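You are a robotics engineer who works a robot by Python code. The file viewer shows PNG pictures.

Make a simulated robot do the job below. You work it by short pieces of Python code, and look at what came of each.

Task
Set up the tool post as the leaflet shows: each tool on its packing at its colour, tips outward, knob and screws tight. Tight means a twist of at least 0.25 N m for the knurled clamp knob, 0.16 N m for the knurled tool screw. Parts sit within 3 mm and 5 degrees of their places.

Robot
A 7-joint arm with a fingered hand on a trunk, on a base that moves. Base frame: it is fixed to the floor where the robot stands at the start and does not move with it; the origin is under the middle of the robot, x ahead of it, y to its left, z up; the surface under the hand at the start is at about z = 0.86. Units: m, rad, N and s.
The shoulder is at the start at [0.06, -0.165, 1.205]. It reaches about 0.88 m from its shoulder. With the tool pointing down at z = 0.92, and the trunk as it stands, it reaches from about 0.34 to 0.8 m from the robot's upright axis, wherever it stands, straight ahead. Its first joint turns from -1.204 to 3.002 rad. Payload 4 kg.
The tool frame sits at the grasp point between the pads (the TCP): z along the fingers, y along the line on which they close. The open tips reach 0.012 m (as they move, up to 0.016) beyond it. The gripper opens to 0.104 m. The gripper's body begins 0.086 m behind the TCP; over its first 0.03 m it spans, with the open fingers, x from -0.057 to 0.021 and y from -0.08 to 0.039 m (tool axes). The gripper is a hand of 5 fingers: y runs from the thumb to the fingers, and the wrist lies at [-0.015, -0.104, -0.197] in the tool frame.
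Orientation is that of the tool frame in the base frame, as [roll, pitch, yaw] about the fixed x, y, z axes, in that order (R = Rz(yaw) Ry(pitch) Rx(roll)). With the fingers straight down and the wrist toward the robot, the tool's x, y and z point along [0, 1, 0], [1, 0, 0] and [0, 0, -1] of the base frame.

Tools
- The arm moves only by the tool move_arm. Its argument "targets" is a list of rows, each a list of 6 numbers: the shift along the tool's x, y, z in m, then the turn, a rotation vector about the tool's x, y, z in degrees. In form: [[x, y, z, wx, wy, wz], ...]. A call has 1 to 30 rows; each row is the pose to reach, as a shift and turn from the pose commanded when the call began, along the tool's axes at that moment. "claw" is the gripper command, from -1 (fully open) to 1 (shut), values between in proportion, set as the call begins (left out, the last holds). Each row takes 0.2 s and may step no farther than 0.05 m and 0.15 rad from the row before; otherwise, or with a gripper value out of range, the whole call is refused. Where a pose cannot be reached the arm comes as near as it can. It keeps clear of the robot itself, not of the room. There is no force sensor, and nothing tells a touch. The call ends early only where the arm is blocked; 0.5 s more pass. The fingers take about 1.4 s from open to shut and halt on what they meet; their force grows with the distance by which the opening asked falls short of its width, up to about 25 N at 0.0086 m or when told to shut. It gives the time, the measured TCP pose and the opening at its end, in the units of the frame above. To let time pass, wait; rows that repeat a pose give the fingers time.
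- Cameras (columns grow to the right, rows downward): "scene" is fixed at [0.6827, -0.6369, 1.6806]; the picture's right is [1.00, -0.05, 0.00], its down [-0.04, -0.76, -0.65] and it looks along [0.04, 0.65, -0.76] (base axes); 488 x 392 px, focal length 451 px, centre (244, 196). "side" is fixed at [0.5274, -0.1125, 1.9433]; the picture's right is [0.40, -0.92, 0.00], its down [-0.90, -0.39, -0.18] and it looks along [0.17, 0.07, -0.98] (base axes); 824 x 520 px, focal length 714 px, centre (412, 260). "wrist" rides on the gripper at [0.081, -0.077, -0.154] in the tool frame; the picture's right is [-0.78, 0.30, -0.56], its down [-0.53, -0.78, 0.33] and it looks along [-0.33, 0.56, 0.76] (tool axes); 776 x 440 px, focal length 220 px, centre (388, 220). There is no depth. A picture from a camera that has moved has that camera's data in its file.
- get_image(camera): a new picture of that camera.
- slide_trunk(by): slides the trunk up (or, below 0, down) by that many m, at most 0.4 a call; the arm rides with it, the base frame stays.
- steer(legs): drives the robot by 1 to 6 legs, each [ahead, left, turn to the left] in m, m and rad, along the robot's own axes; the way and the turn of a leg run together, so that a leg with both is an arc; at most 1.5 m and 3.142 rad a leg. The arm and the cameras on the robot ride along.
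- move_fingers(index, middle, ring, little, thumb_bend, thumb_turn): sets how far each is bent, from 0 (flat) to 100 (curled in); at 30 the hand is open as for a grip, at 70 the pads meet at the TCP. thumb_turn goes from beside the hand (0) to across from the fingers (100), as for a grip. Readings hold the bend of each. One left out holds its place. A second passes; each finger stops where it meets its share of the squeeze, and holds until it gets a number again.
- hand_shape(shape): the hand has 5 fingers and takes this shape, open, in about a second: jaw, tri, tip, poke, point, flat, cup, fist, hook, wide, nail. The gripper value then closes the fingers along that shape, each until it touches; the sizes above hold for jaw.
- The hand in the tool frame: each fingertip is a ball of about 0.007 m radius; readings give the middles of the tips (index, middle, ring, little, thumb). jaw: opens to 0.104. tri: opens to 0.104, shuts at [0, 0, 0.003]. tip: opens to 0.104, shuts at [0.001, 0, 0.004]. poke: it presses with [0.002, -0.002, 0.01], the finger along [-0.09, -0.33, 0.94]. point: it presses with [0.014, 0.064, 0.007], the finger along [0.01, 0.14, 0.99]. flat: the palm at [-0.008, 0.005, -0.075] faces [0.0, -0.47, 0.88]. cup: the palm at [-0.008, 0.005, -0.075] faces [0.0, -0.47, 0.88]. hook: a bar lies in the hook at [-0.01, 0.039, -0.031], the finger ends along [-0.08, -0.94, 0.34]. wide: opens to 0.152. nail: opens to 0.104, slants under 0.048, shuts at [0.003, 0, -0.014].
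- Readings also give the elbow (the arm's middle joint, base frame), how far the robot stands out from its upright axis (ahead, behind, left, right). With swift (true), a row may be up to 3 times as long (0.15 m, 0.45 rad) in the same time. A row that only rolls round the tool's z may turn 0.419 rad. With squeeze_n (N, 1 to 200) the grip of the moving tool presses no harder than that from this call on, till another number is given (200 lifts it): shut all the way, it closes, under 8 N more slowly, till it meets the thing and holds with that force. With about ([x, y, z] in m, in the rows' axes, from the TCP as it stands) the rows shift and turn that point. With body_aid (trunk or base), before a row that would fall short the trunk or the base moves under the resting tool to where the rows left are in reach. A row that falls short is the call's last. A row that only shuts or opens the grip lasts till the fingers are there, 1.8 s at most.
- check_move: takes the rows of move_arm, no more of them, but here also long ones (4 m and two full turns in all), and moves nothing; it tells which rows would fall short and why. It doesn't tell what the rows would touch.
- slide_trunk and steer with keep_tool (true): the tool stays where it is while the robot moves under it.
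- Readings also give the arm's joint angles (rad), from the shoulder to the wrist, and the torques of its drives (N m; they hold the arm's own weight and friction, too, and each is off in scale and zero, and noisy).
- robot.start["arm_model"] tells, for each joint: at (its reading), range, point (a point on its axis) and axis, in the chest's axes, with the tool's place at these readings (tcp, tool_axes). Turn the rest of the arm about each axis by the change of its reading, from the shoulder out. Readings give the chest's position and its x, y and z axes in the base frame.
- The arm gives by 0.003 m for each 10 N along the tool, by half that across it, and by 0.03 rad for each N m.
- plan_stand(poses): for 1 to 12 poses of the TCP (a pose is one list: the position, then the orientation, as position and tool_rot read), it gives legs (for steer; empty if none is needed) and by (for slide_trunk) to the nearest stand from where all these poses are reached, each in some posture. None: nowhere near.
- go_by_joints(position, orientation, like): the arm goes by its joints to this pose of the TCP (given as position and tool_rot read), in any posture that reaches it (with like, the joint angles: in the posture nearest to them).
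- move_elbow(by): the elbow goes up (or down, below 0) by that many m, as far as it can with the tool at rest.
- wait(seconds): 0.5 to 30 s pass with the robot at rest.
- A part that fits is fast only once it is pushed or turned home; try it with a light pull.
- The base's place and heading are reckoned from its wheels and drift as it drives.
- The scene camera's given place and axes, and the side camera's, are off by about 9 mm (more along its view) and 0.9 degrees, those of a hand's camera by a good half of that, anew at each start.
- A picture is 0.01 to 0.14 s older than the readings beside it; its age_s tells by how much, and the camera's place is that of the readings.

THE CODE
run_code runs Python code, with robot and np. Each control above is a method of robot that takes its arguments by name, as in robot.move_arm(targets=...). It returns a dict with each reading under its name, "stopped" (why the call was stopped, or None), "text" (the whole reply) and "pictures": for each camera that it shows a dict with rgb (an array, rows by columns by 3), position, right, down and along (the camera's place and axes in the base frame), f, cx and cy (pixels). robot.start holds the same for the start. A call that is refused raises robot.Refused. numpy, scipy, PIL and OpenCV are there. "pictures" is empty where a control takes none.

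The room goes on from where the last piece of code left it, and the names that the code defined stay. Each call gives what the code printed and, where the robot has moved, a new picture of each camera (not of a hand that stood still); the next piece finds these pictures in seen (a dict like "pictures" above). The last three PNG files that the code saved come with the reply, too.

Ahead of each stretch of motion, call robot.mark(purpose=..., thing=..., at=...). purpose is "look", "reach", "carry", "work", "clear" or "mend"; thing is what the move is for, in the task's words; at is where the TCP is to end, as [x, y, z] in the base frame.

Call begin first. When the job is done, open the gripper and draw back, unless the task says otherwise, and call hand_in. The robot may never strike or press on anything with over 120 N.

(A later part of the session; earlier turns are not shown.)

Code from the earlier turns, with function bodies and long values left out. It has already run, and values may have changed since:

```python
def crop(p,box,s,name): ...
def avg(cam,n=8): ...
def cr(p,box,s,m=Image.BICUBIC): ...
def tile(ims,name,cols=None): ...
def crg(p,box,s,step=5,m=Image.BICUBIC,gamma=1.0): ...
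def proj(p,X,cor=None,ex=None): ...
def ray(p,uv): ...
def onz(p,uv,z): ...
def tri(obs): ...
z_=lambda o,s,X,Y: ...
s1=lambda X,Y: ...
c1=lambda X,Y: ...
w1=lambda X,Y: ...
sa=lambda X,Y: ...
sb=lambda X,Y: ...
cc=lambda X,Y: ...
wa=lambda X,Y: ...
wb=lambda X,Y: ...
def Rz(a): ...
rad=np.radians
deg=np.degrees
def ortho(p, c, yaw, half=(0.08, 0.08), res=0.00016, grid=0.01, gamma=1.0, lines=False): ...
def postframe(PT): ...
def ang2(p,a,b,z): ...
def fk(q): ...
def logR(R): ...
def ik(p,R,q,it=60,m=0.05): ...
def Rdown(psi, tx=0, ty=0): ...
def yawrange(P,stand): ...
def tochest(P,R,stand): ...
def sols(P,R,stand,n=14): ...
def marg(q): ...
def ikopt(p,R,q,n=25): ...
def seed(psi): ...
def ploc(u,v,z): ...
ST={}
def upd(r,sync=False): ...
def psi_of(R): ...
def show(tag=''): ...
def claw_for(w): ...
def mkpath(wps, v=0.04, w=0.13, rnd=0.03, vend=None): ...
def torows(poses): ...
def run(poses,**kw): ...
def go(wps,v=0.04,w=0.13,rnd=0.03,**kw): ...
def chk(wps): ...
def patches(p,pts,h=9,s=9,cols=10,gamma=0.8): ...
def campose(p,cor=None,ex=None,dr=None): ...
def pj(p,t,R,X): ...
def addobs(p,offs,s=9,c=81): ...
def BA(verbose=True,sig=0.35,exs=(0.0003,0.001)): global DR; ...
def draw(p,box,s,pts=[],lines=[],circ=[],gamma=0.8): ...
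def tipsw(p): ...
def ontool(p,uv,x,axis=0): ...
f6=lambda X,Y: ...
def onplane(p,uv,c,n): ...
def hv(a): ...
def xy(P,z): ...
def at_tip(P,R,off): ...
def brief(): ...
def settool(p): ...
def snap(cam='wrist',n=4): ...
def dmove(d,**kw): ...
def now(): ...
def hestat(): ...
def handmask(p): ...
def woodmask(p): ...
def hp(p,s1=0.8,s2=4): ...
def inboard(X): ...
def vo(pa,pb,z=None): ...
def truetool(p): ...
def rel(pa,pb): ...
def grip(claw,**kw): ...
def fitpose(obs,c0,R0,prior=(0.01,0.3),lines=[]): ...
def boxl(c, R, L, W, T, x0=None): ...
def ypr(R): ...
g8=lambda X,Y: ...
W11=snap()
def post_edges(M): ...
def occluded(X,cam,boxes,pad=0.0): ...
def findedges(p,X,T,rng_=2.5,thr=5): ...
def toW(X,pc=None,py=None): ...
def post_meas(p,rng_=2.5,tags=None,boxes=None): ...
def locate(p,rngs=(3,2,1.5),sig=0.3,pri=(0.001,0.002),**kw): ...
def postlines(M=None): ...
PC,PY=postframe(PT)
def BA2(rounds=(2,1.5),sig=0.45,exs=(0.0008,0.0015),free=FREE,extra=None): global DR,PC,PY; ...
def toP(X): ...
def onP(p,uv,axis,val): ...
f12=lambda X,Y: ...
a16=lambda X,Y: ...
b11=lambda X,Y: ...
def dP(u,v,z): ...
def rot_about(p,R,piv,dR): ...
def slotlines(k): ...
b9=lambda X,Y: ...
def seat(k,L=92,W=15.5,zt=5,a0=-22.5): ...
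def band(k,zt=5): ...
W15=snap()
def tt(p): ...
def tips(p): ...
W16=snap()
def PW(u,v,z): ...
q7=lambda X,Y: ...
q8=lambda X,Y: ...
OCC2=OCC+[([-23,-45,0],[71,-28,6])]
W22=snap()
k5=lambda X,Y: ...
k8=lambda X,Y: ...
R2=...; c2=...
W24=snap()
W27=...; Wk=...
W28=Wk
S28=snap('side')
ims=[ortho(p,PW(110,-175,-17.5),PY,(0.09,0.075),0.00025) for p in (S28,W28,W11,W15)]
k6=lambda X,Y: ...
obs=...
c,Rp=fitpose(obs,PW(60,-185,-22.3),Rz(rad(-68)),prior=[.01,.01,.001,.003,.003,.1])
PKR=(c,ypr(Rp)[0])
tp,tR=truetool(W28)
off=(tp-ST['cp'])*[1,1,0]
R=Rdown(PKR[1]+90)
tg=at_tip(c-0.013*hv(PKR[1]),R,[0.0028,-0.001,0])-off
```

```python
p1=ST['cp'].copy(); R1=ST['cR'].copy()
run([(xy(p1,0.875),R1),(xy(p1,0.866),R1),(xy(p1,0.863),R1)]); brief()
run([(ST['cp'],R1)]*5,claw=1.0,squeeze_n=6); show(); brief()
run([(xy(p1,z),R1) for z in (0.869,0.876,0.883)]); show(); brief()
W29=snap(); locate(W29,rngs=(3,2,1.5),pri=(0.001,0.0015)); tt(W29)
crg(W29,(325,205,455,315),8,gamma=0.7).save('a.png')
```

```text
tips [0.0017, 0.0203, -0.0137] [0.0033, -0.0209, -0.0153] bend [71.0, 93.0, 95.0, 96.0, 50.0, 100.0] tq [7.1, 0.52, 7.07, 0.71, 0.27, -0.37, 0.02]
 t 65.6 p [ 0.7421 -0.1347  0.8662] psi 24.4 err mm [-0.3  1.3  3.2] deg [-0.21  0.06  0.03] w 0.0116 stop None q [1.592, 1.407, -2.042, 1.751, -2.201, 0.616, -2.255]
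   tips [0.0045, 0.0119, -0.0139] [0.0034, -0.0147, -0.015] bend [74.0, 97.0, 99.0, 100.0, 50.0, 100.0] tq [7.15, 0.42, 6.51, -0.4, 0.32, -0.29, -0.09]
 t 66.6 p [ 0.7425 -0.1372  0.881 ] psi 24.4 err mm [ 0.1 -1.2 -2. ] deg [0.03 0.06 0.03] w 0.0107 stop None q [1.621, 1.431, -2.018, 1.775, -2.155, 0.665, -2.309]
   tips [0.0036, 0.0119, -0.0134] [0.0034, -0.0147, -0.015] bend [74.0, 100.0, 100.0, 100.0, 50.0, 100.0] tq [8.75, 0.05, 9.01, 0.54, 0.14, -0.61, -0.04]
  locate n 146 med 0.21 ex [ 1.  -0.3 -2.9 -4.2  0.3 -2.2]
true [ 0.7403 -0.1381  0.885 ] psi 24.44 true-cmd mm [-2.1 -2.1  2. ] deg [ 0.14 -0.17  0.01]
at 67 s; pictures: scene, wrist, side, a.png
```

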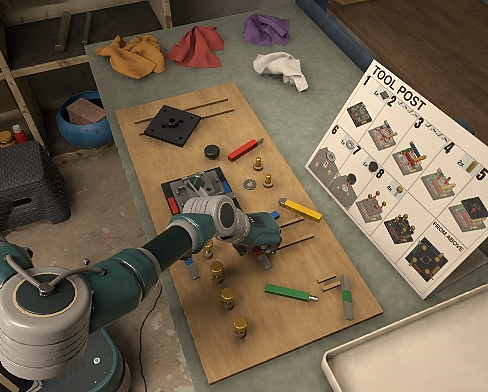

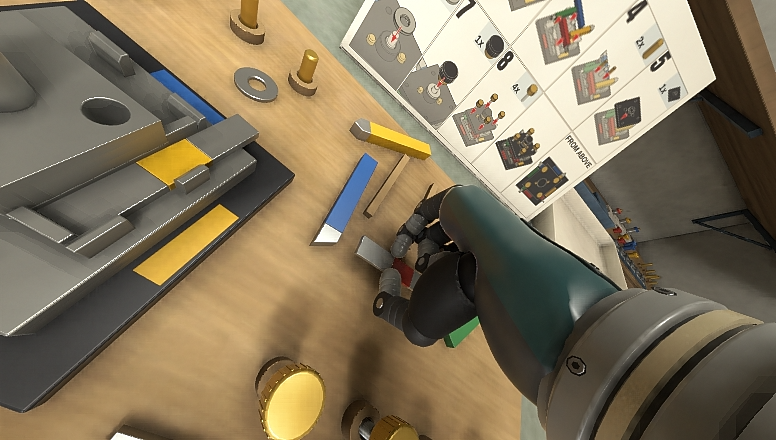

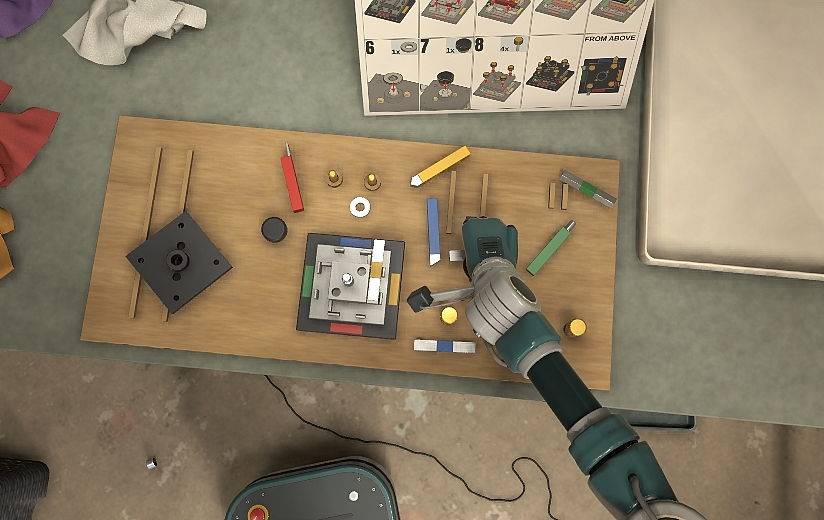

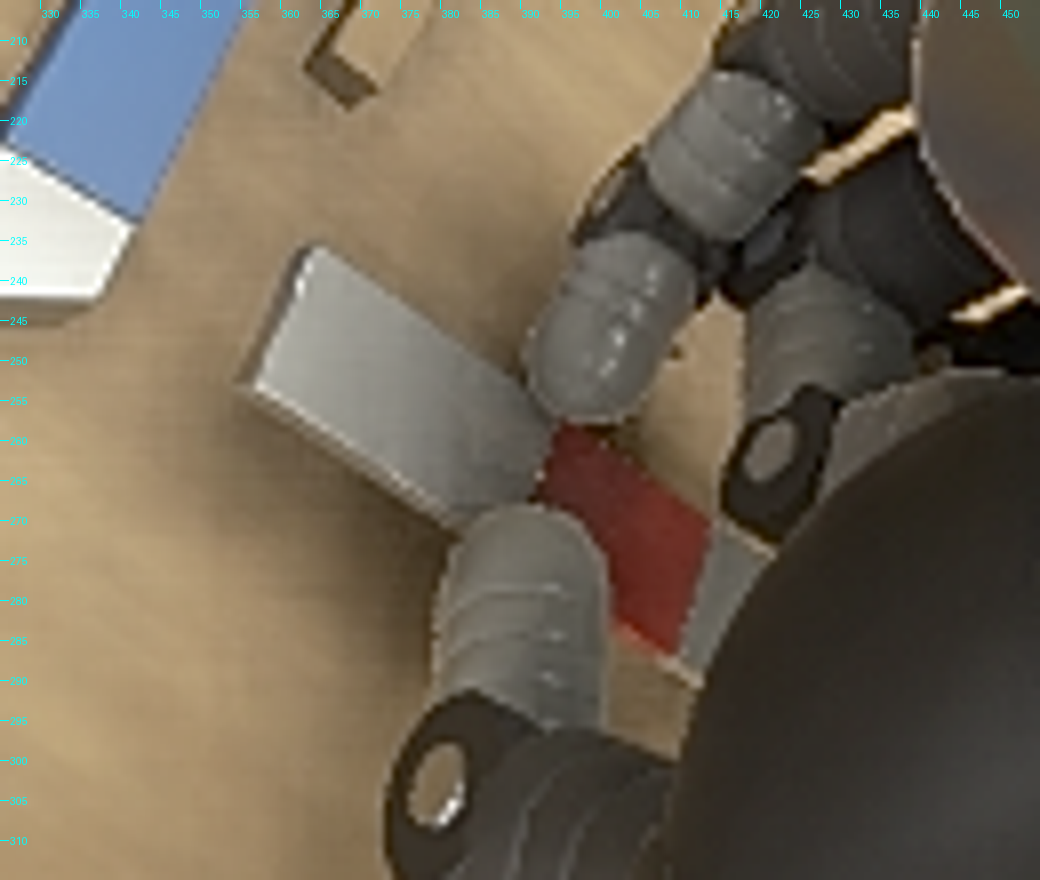

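```python
R2_=Rdown(deg(PY)+1.0); o=np.array([0.001,0,0])
def tcpfor(u,v,z,R,off=[0.0035,-0.0014,0]): return xy(at_tip(PW(u,v,0),R,off),z)+o
go([(tcpfor(85,-174,0.883,Rdown(21)),Rdown(21)),(tcpfor(112,-172,0.883,R2_),R2_),(tcpfor(114,-163,0.879,R2_),R2_),(tcpfor(114,-162.5,0.8745,R2_),R2_)],v=0.011,rnd=0.004); show(); brief()
W30=snap(); locate(W30,rngs=(3,2,1.5),pri=(0.001,0.0015)); tt(W30)
crg(W30,(325,205,455,315),8,gamma=0.7).save('a.png')
```

```text
t 68.5 p [ 0.7867 -0.1103  0.8765] psi 18.1 err mm [-1.5 -0.4  2. ] deg [ 0.03  0.06 -0.25] w 0.0102 stop None q [1.618, 1.264, -2.039, 1.602, -2.15, 0.674, -2.168]
   tips [0.0028, 0.0112, -0.0142] [0.0023, -0.0153, -0.0148] bend [74.0, 100.0, 100.0, 100.0, 50.0, 100.0] tq [10.87, 0.93, 8.59, -0.15, -0.02, -0.54, 0.02]
  locate n 112 med 0.73 ex [-0.7  2.4 -0.6  0.8 -0.1  7.9]
true [ 0.7858 -0.1105  0.8744] psi 17.85 true-cmd mm [-2.3 -0.6 -0.1] deg [-0.24  0.37  0.02]
at 69 s; pictures: scene, wrist, side, a.png
```

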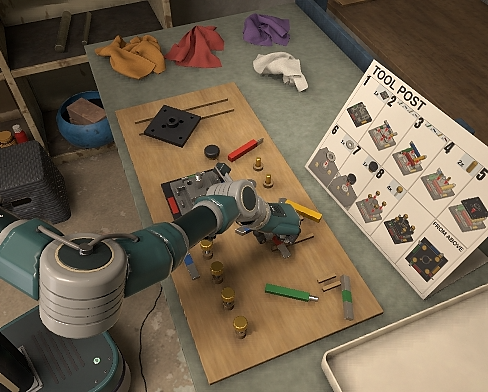

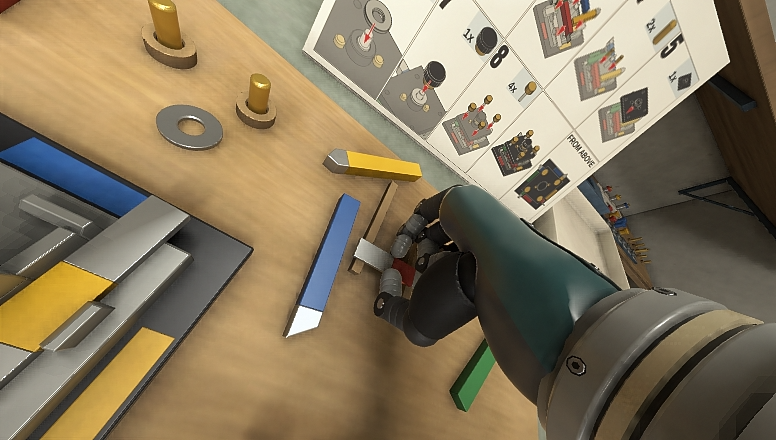

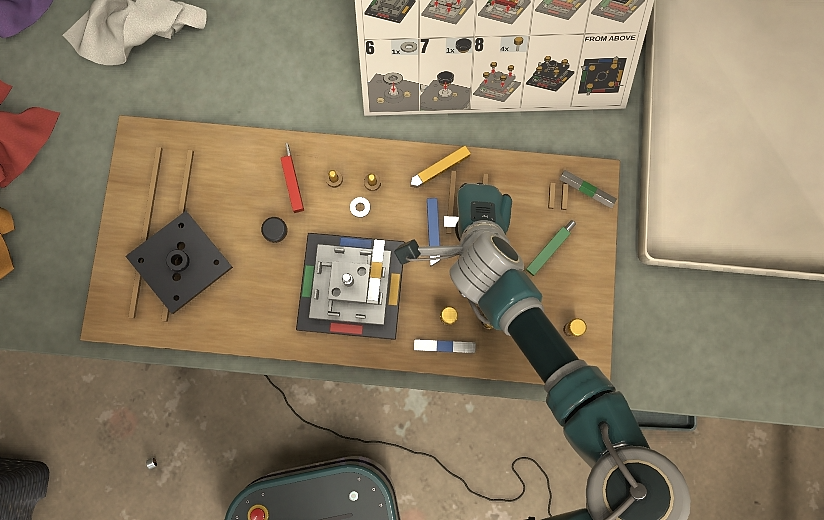

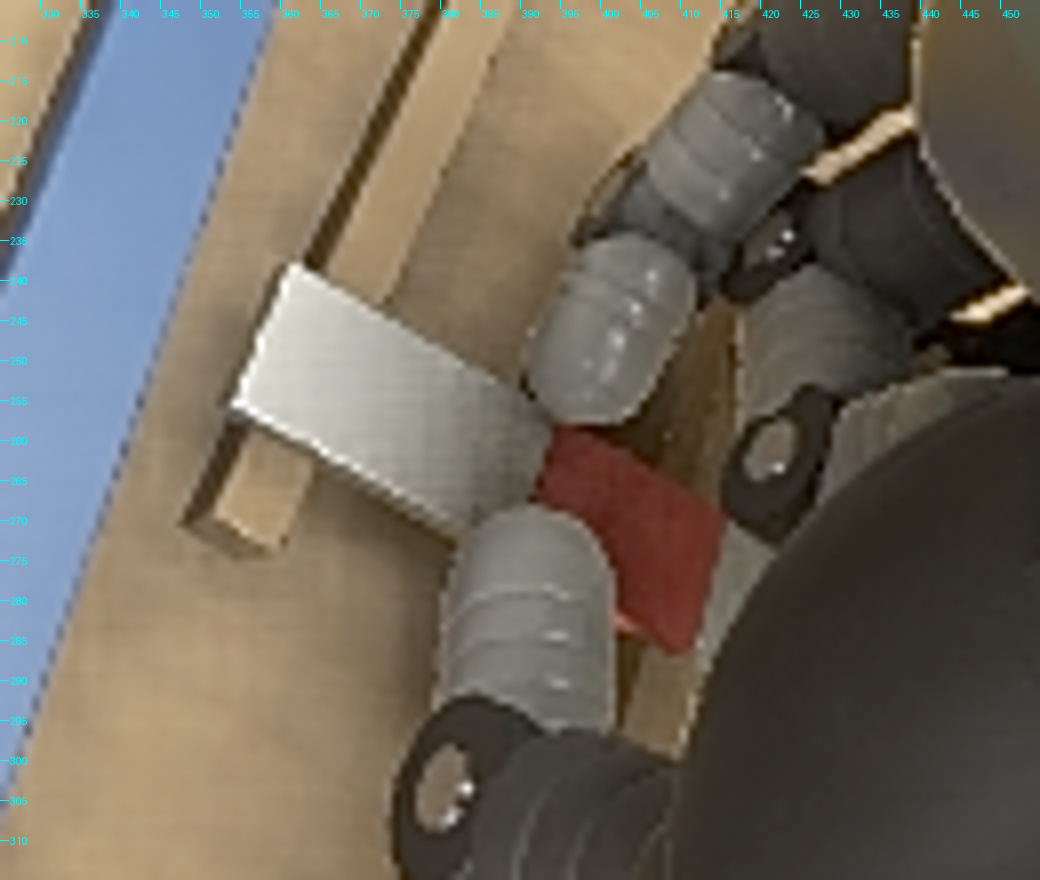

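```python
p1=ST['cp'].copy(); R1=ST['cR'].copy()
run([(p1-[0,0,0.001],R1)]*3,claw=claw_for(0.028))
R=Rdown(deg(PY)+1.5)
go([(p1+[0,0,0.02],R1),(tcpfor(115,-214,0.915,R,[0.001,0,0]),R)],v=0.025,rnd=0.01)
r=upd(robot.hand_shape(shape='tip')); print(r['fingertips'],r['bend'],r['width'])
run([(ST['cp']-[0,0,0.002*k],R) for k in range(1,7)],claw=claw_for(0.028),squeeze_n=200); show(); print(ST['r']['fingertips'],ST['r']['bend'])
W31=snap(); locate(W31,rngs=(3,2,1.5),pri=(0.001,0.0015)); tt(W31); S31=snap('side'); C31=snap('scene')
crg(W31,(300,180,460,350),6,gamma=0.7).save('a.png')
```

```text
[[0.0008, 0.0575, 0.0022], [-0.0098, -0.0044, -0.047], [-0.0246, -0.0064, -0.0549], [-0.0368, -0.0085, -0.062], [0.0009, -0.0575, 0.0018]] [31.0, 93.0, 95.0, 96.0, 32.0, 97.0] 0.1017
 t 73.5 p [ 0.8021 -0.157   0.9029] psi 18.2 err mm [ 0.1 -0.1 -0.1] deg [0.03 0.06 0.2 ] w 0.0286 stop None q [1.663, 1.363, -2.004, 1.573, -1.998, 0.684, -2.403]
[[0.0002, 0.0193, 0.0029], [-0.0089, -0.004, -0.0483], [-0.0251, -0.0073, -0.0561], [-0.0368, -0.0085, -0.062], [0.0005, -0.019, 0.0025]] [61.0, 93.0, 95.0, 96.0, 60.0, 100.0]
  locate n 38 med 0.11 ex [ 0.   0.7 -1.8  0.3 -0.1 -0.7]
true [ 0.8    -0.1582  0.9042] psi 18.13 true-cmd mm [-2.  -1.3  1.2] deg [-0.08  0.1   0.24]
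at 74 s; pictures: scene, wrist, side, a.png
```

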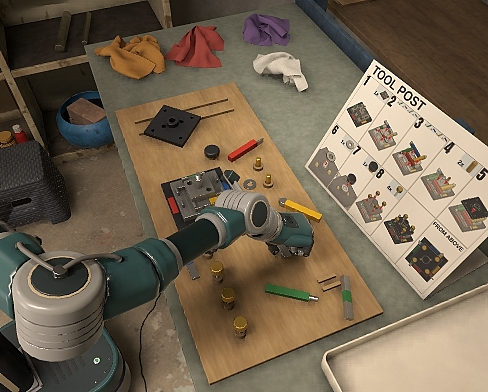

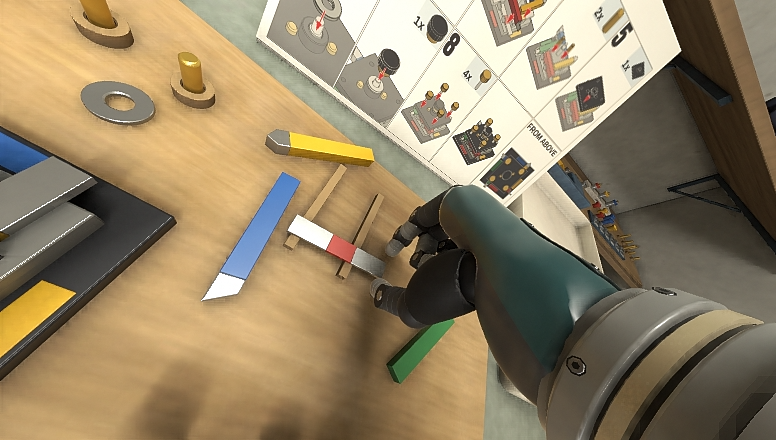

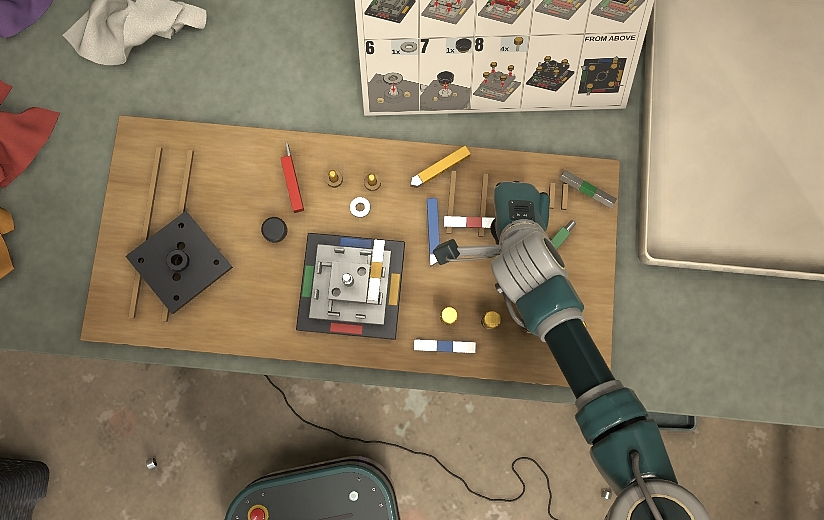

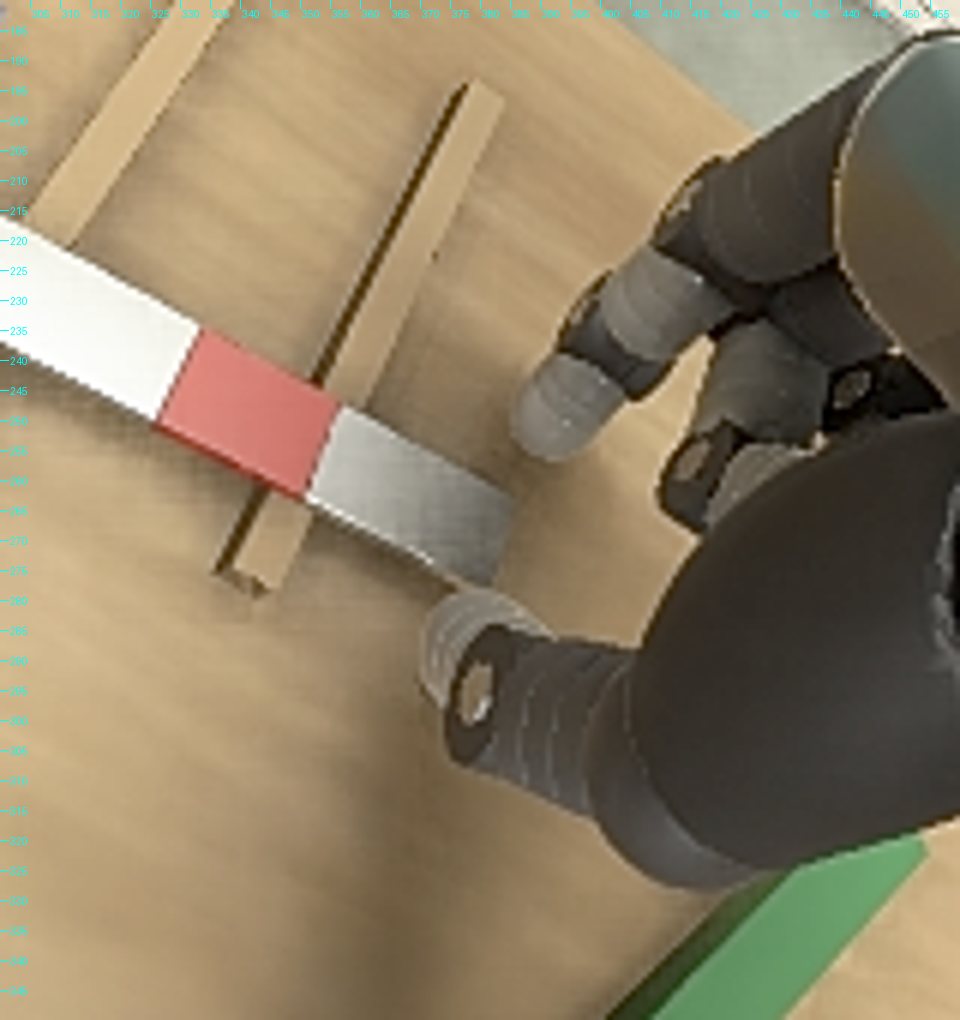

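```python
k6=lambda X,Y:(300+X/6,180+Y/6)
obs=[(W31,[-.012,.0076,0],k6(203,326)),(W31,[-.012,-.0076,0],k6(156,420)),(W31,[.012,.0076,0],k6(342,403)),(W31,[.012,-.0076,0],k6(306,491)),(W31,[.046,.0076,0],k6(519,504)),(W31,[.046,-.0076,0],k6(490,587)),(W31,[-.046,-.0076,0],(287.3,229.5)),(W31,[-.046,.0076,0],(297.7,214.5))]
c,Rp=fitpose(obs,PW(114,-177,-14.5),Rz(rad(-73)),prior=[.01,.01,.001,.003,.003,.1]); print(toP(c),ypr(Rp))
PKR=(c,ypr(Rp)[0]); tp,tR=truetool(W31); off=(tp-ST['cp'])*[1,1,0]
R=Rdown(PKR[1]+90+0.2)
tg=at_tip(c+0.035*hv(PKR[1]),R,[0.0004,0,0])-off
print('shift',(tg-ST['cp'])*1000)
robot.mark(purpose='reach',thing='red packing',at=list(xy(tg,0.883)))
run([(xy(tg,0.896),R),(xy(tg,0.888),R),(xy(tg,0.883),R)]); show(); brief()
run([(ST['cp'],R)]*5,claw=1.0,squeeze_n=15); show(); brief()
W32=snap()
robot.mark(purpose='carry',thing='red packing',at=list(PW(-36.4,-59,9)))
run([(ST['cp']+[0,0,0.008*k],R) for k in (1,2)]); show(); brief()
W33=snap(); print(vo(W31,W32),vo(W31,W33)); tt(W32); tt(W33)
tile([draw(p,(275,190,425,320),5.5,gamma=0.7) for p in (W32,W33)],'a.png')
```

```text
res [-0.1  0.1  0.4 -0.4 -0.2  0.  -0.2  0.4 -0.2 -0.5  0.2  0.5  0.4  0.1 -0.4 -0.2] sd mm [0.3 0.1 0.5] deg [0.2 0.2 0.2]
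[ 114.6478 -178.2708  -14.3719] [-69.5   -0.02   0.01]
shift [  2.3491   3.1558 -19.2412]
 t 74.5 p [ 0.8048 -0.1536  0.8843] psi 20.5 err mm [0.5 0.2 1.3] deg [0.03 0.29 0.18] w 0.0275 stop None q [1.62, 1.335, -2.012, 1.529, -1.97, 0.613, -2.452]
   tips [0.0001, 0.02, 0.0047] [-0.0003, -0.0214, 0.0033] bend [59.0, 93.0, 95.0, 96.0, 59.0, 100.0] tq [8.7, 0.53, 7.68, -0.06, 0.21, -0.56, -0.01]
 t 76.8 p [ 0.8044 -0.1541  0.8845] psi 20.8 err mm [ 0.1 -0.3  1.5] deg [ 0.03  0.23 -0.11] w 0.0065 stop None q [1.62, 1.335, -2.014, 1.527, -1.965, 0.611, -2.459]
   tips [0.0005, 0.0096, 0.0041] [-0.0027, -0.0156, 0.0031] bend [67.0, 100.0, 100.0, 100.0, 65.0, 100.0] tq [8.85, -0.45, 7.23, -0.26, 0.28, -0.53, 0.06]
 t 77.7 p [ 0.8024 -0.1547  0.8995] psi 20.8 err mm [-1.9 -0.9  0.5] deg [ 0.15  0.23 -0.11] w 0.0065 stop None q [1.644, 1.351, -1.995, 1.545, -1.948, 0.653, -2.485]
   tips [0.0022, 0.0101, 0.0041] [-0.001, -0.0144, 0.0027] bend [66.0, 100.0, 100.0, 100.0, 65.0, 100.0] tq [9.45, -0.15, 9.28, -0.67, 0.08, -0.96, 0.09]
(np.int64(21004), np.float64(0.85)) (np.int64(23465), np.float64(0.86))
true [ 0.8022 -0.1555  0.8859] psi 20.73 true-cmd mm [ -2.1  -1.8 -13.1] deg [-0.03  0.19 -0.03]
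true [ 0.8019 -0.1551  0.9004] psi 20.81 true-cmd mm [-2.4 -1.3  1.4] deg [ 0.    0.14 -0.11]
at 78 s; pictures: scene, wrist, side, a.png
```

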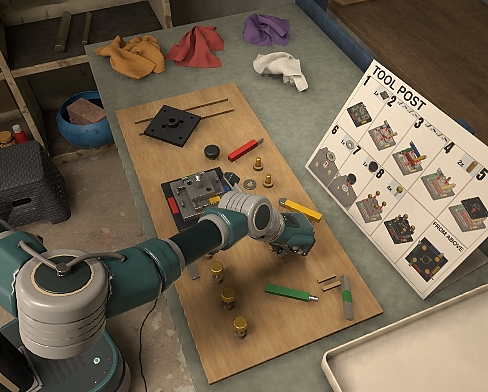

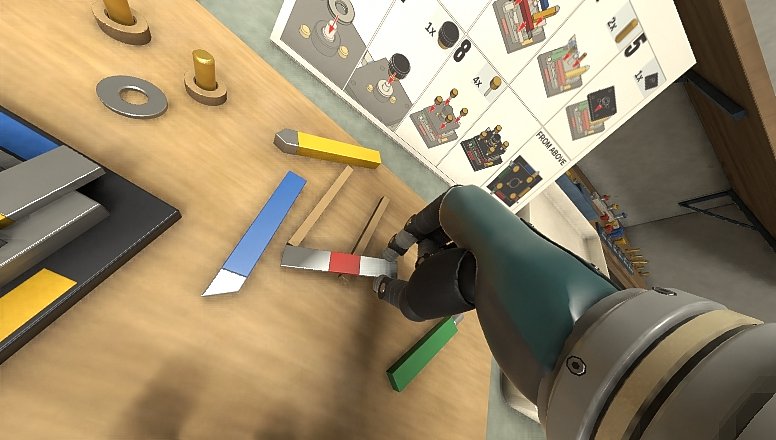

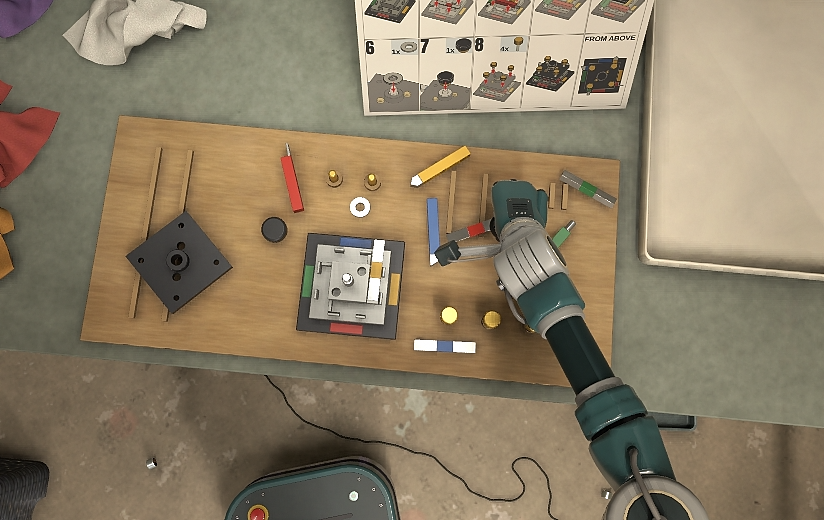

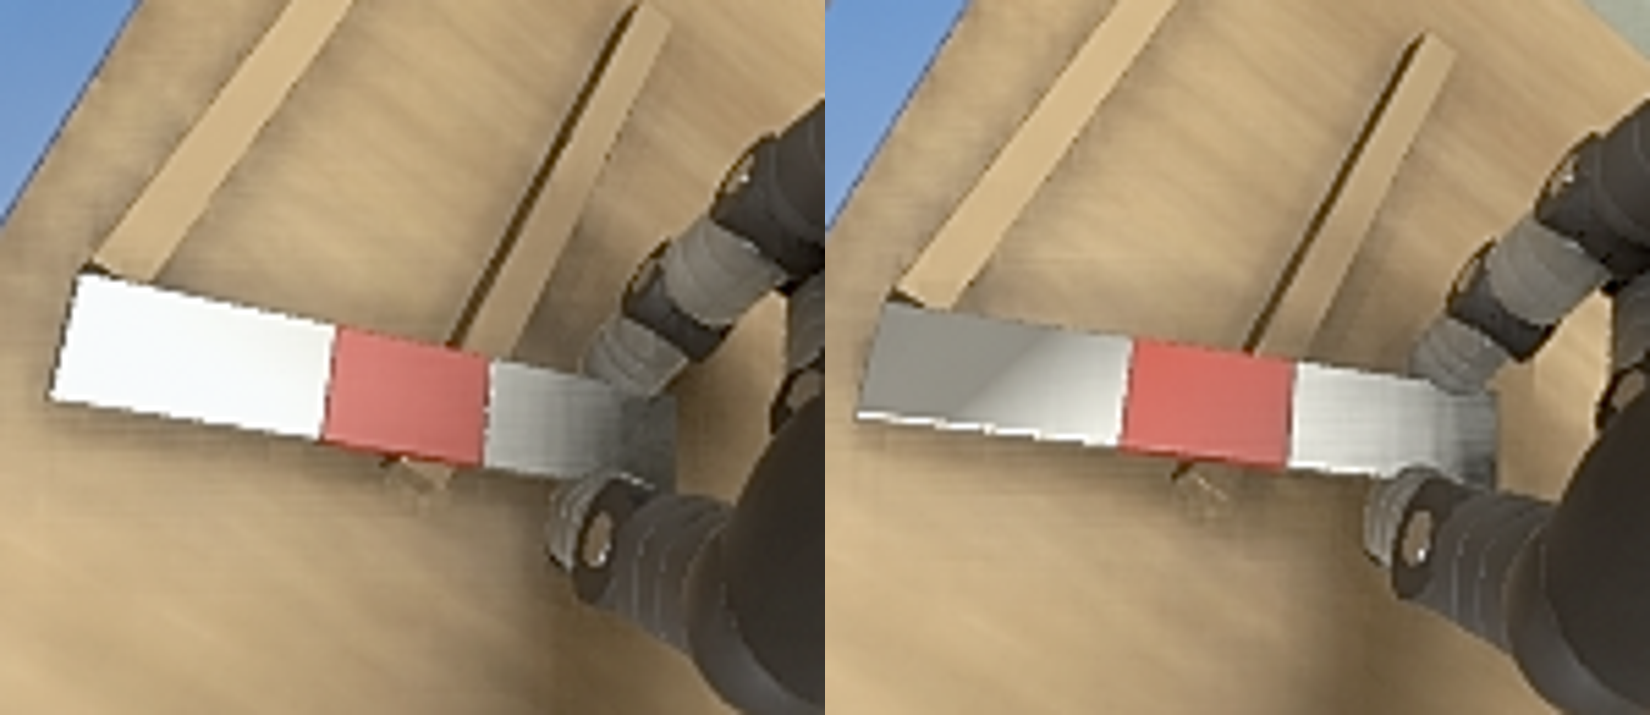

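```python
S33=snap('side')
def k55(X,Y): return (275+(X%825)/5.5,190+Y/5.5)
def pkfit(p,pts,c0,R0,extra=[],prior=[.01,.01,.01,.3,.3,.3],W=.0076,lines=[]):
    keys={'bL':[-.046,W,0],'bR':[-.046,-W,0],'1L':[-.012,W,0],'1R':[-.012,-W,0],'2L':[.012,W,0],'2R':[.012,-W,0],'tL':[.046,W,0],'tR':[.046,-W,0]}
    c,R=fitpose([(p,keys[k],uv) for k,uv in pts.items()]+[(q,keys[k],uv) for q,k,uv in extra],c0,R0,prior=prior,lines=lines)
    tp,tR=truetool(p); print('  centre',np.round(toP(c),1),'ypr',ypr(R),'butt',np.round(toP(c+R@[-.046,0,0]),1),'tail',np.round(toP(c+R@[.046,0,0]),1),'| tool: centre',np.round(tR.T@(c-tp)*1000,1),'axis',np.round(tR.T@R[:,0],3))
    return c,R
c2,R2=pkfit(W32,{'bL':k55(80,272),'bR':k55(50,398),'1L':k55(335,324),'1R':k55(324,434),'2L':k55(491,357),'2R':k55(486,463),'tL':k55(678,396)},c,Rz(rad(-50)))
c3,R3=pkfit(W33,{'bL':k55(888,303),'bR':k55(856,413),'1L':k55(1132,336),'1R':k55(1121,445),'2L':k55(1297,358),'2R':k55(1290,466),'tL':k55(1501,392)},c+[0,0,0.01],Rz(rad(-50)))
draw(S33,(435,200,505,255),12,lines=boxl(c3,R3,.092,.0155,.002)[:1]).save('a.png')
```

```text
res [-0.4  0.3  0.  -0.6  0.6  0.4 -0.   0.5  0.2  0.  -0.3 -0.3 -0.1 -0.2] sd mm [0.4 0.1 1. ] deg [2.1 1.  0.3]
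  centre [ 101.1 -182.1  -12.1] ypr [-50.26   0.19  -0.89] butt [  83.3 -139.7  -11.9] tail [ 119.  -224.5  -12.2] | tool: centre [ 32.9 -13.3  -0. ] axis [-0.945  0.326  0.   ]
  res [-0.6 -0.1  0.2  0.   0.9  0.5 -0.1 -0.3 -0.   0.7 -0.5 -0.6  0.2 -0.2] sd mm [0.3 0.1 0.8] deg [3.3 1.2 0.5]
  centre [ 101.6 -181.4   -6.5] ypr [-50.83 -12.22  -0.09] butt [  84.5 -139.8  -16.3] tail [ 118.7 -223.     3.2] | tool: centre [ 33.1 -12.6   8.9] axis [-0.927  0.308 -0.214]
at 78 s; pictures: a.png
```

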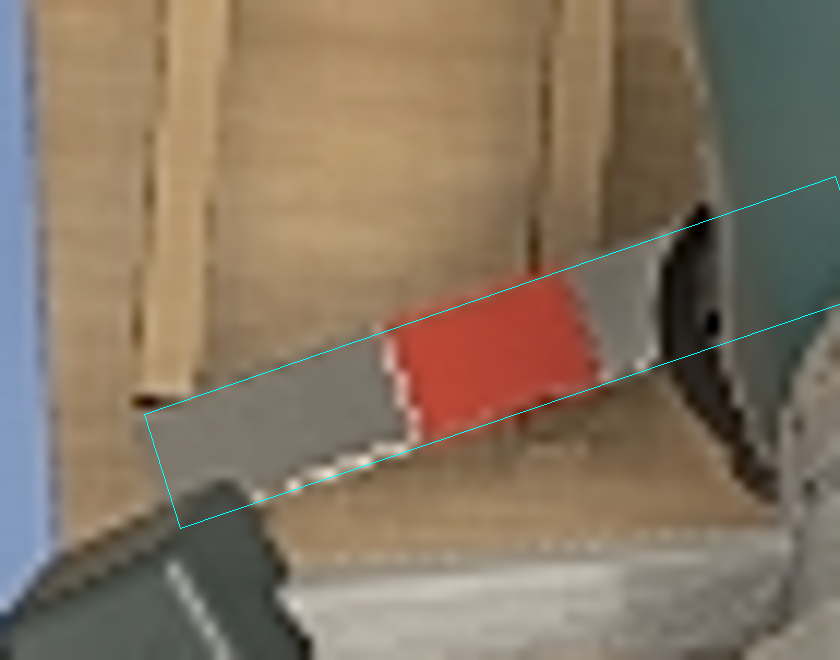

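```python
run([(ST['cp'],ST['cR'])]*3+[(ST['cp']+[0,0,0.005],ST['cR']),(ST['cp']+[0,0,0.010],ST['cR'])],claw=1.0,squeeze_n=200); show(); brief()
W34=snap(); print(vo(W31,W34)); tt(W34)
tile([draw(p,(275,190,425,320),5.5,gamma=0.7) for p in (W33,W34)],'a.png')
```

```text
t 79.4 p [ 0.8043 -0.1543  0.9091] psi 20.7 err mm [-0.  -0.5  0.1] deg [-0.03  0.11  0.  ] w 0.0055 stop None q [1.66, 1.36, -1.983, 1.555, -1.939, 0.679, -2.494]
   tips [0.0047, -0.0115, -0.0048] [0.0162, 0.0118, -0.0074] bend [77.0, 100.0, 100.0, 100.0, 77.0, 94.0] tq [10.25, 0.4, 8.57, -0.24, 0.08, -0.58, 0.11]
(np.int64(24010), np.float64(0.87))
true [ 0.8023 -0.1545  0.9102] psi 20.62 true-cmd mm [-2.1 -0.8  1.2] deg [-0.04  0.14  0.08]
at 80 s; pictures: scene, wrist, side, a.png
```

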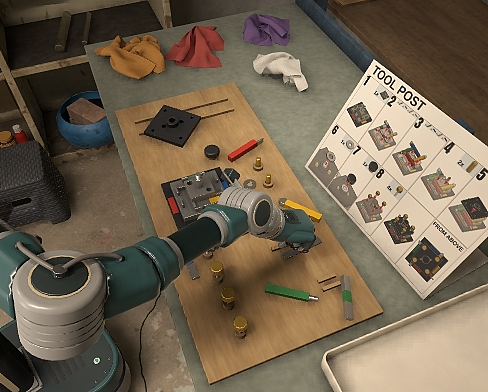

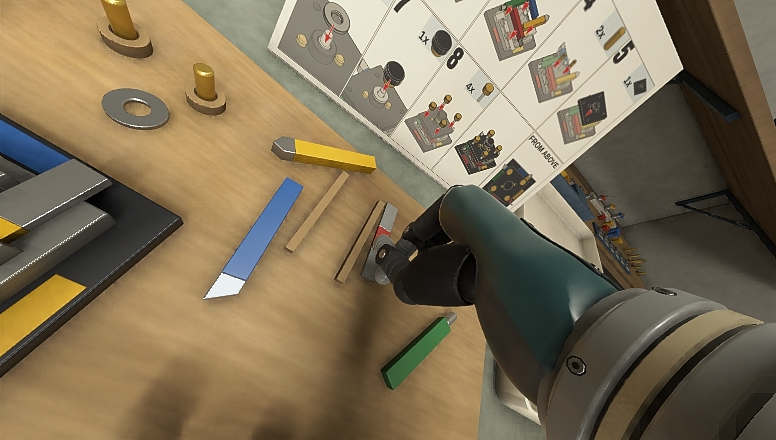

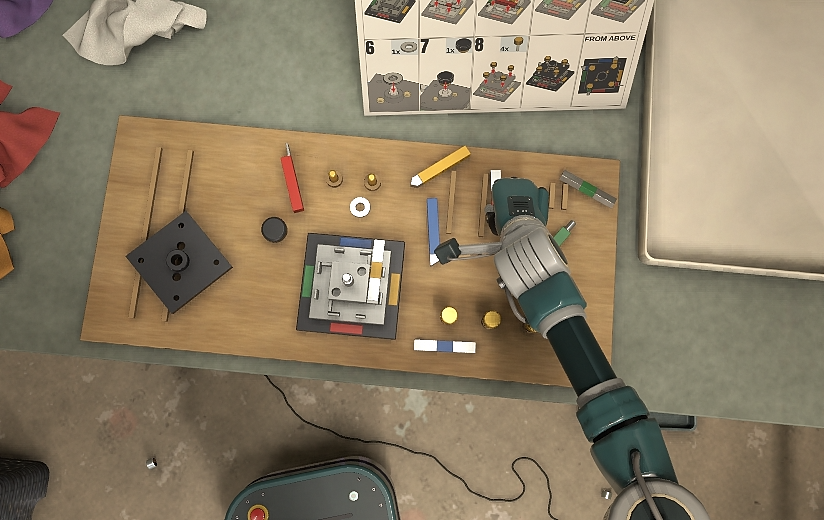

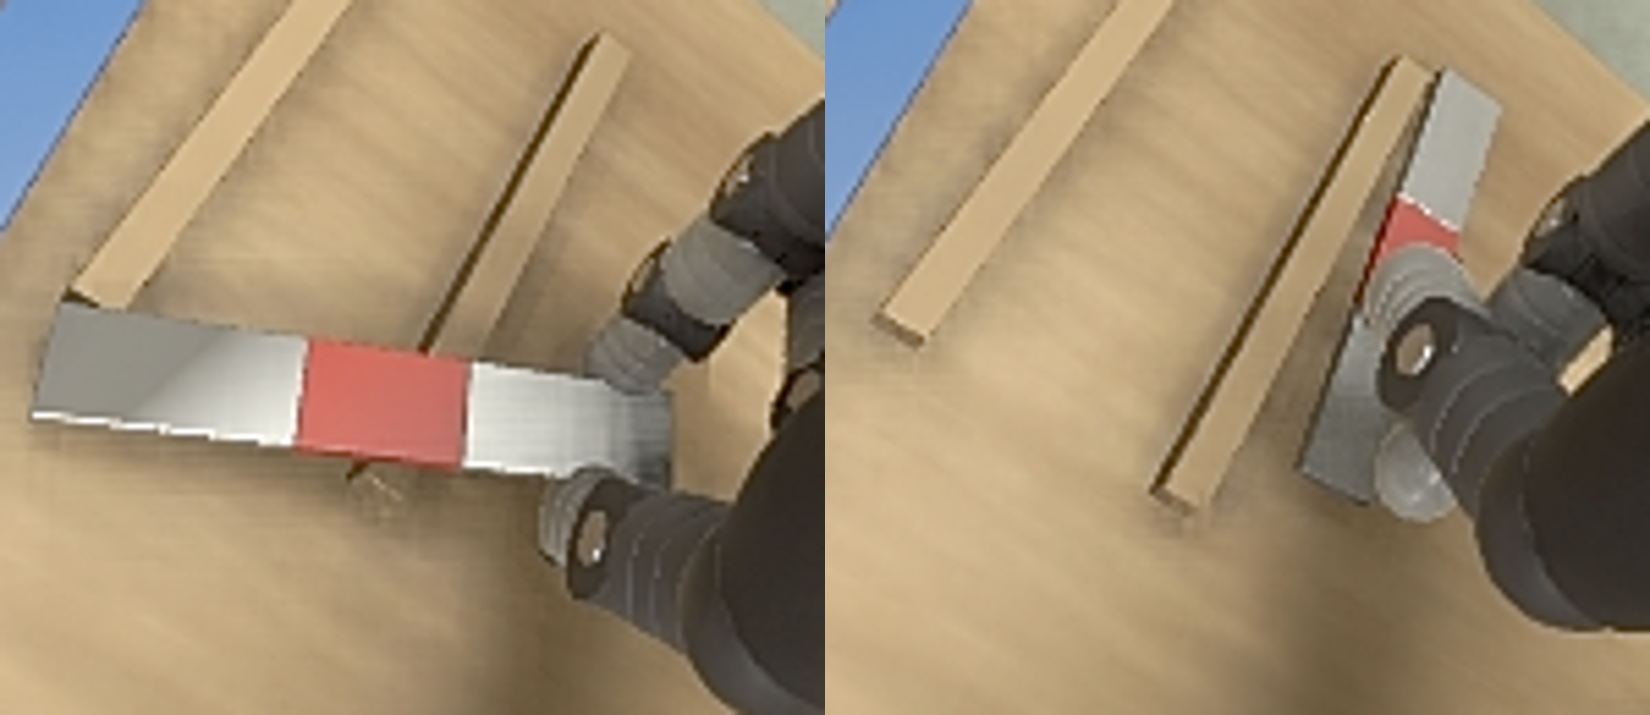

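```python
robot.mark(purpose='mend',thing='red packing',at=list(PW(150,-215,-15)))
r=upd(robot.hand_shape(shape='tri')); print(r['fingertips'],r['bend'],r['width'])
W35=snap(); print(vo(W31,W35)); S35=snap('side'); C35=snap('scene')
ims=[ortho(p,PW(140,-205,-22),PY,(0.075,0.045),0.0002) for p in (S35,W35,C35)]
tile(ims,'a.png',2)
```

```text
[[0.0084, 0.057, 0.0038], [-0.0094, 0.0498, 0.0042], [-0.0243, -0.0066, -0.0571], [-0.036, -0.0079, -0.0636], [0.0014, -0.0559, 0.0035]] [32.0, 37.0, 96.0, 98.0, 32.0, 97.0] 0.0948
(np.int64(24118), np.float64(0.87))
at 81 s; pictures: scene, wrist, side, a.png
```

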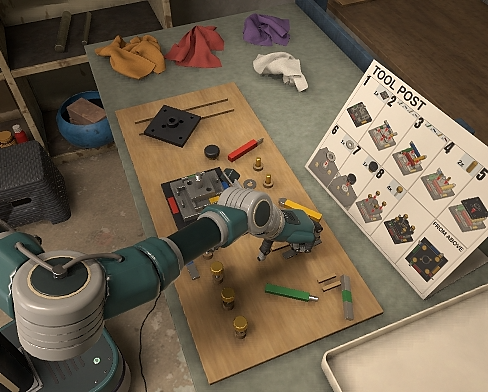

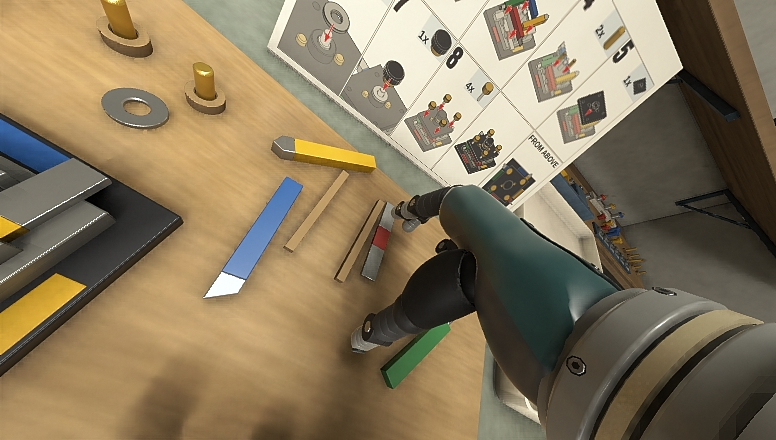

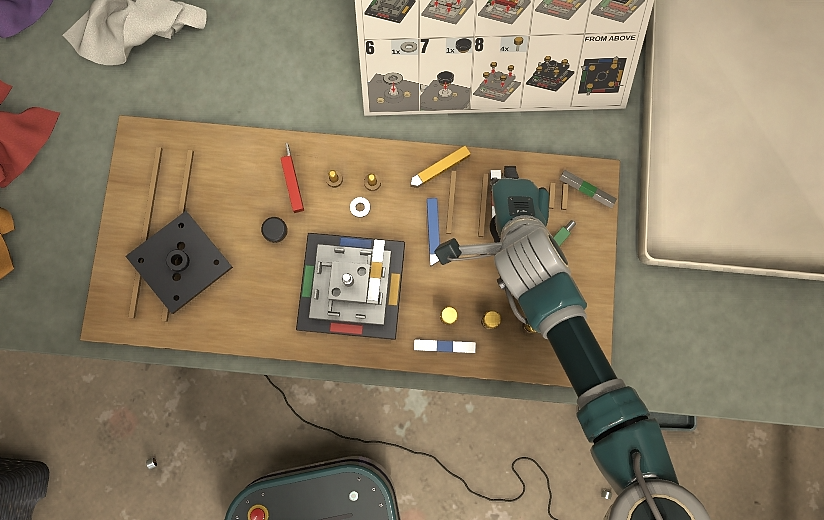

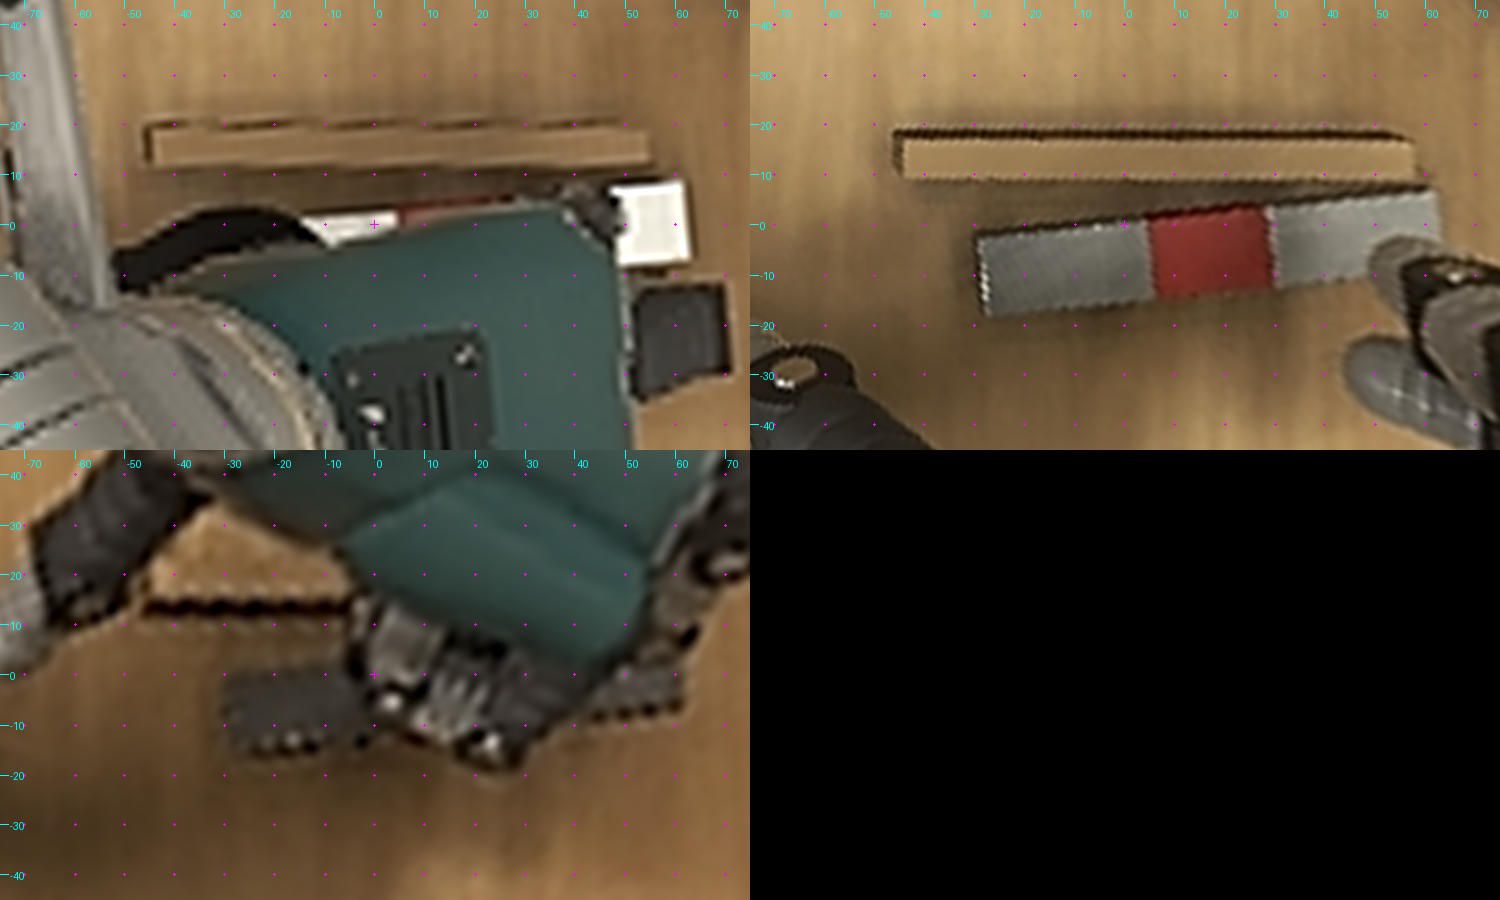

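```python
OFF=np.array([-0.0015,-0.0003,0])   # true minus commanded, so far
R=Rdown(deg(PY)+5-90)
tg=at_tip(PW(157,-209.3,0),R,[0,-0.021,0])-OFF
wp=[(xy(0.5*(tg+ST['cp']),0.912),Rdown(-24)),(xy(tg,0.905),R),(xy(tg,0.893),R)]
go(wp,v=0.02,rnd=0.006,claw=claw_for(0.028),squeeze_n=200); show(); print(ST['r']['fingertips'],ST['r']['bend'])
W36=snap(); print(vo(W35,W36),W36['ex']*1000); tt(W36)
PKR=(PW(157,-209.3,-22.3),deg(PY)+5)
draw(W36,(300,190,450,340),6,circ=[(X,0.007) for X in tips(W36)[[0,1,4]]],gamma=0.7,lines=boxl(PKR[0],Rz(rad(PKR[1])),.092,.0155,.002)[:1]).save('a.png')
```

```text
t 83.9 p [ 0.849  -0.158   0.8927] psi -67.9 err mm [ 0.2  0.5 -0.3] deg [ 0.26  0.06 -0.19] w 0.029 stop None q [1.562, 0.866, -1.97, 1.045, -1.97, 1.482, -1.089]
[[0.009, 0.0203, 0.0041], [-0.0087, 0.0209, 0.0041], [-0.0249, -0.0077, -0.0547], [-0.0361, -0.0076, -0.0618], [-0.0003, -0.0222, 0.003]] [59.0, 59.0, 95.0, 96.0, 58.0, 100.0]
(np.int64(4299), np.float64(0.26)) [ 2.334   0.1698  0.3141 -1.2699 -4.4318  0.3286]
true [ 0.8469 -0.1594  0.8939] psi -67.89 true-cmd mm [-1.9 -0.9  0.9] deg [ 0.26  0.24 -0.24]
at 84 s; pictures: scene, wrist, side, a.png
```

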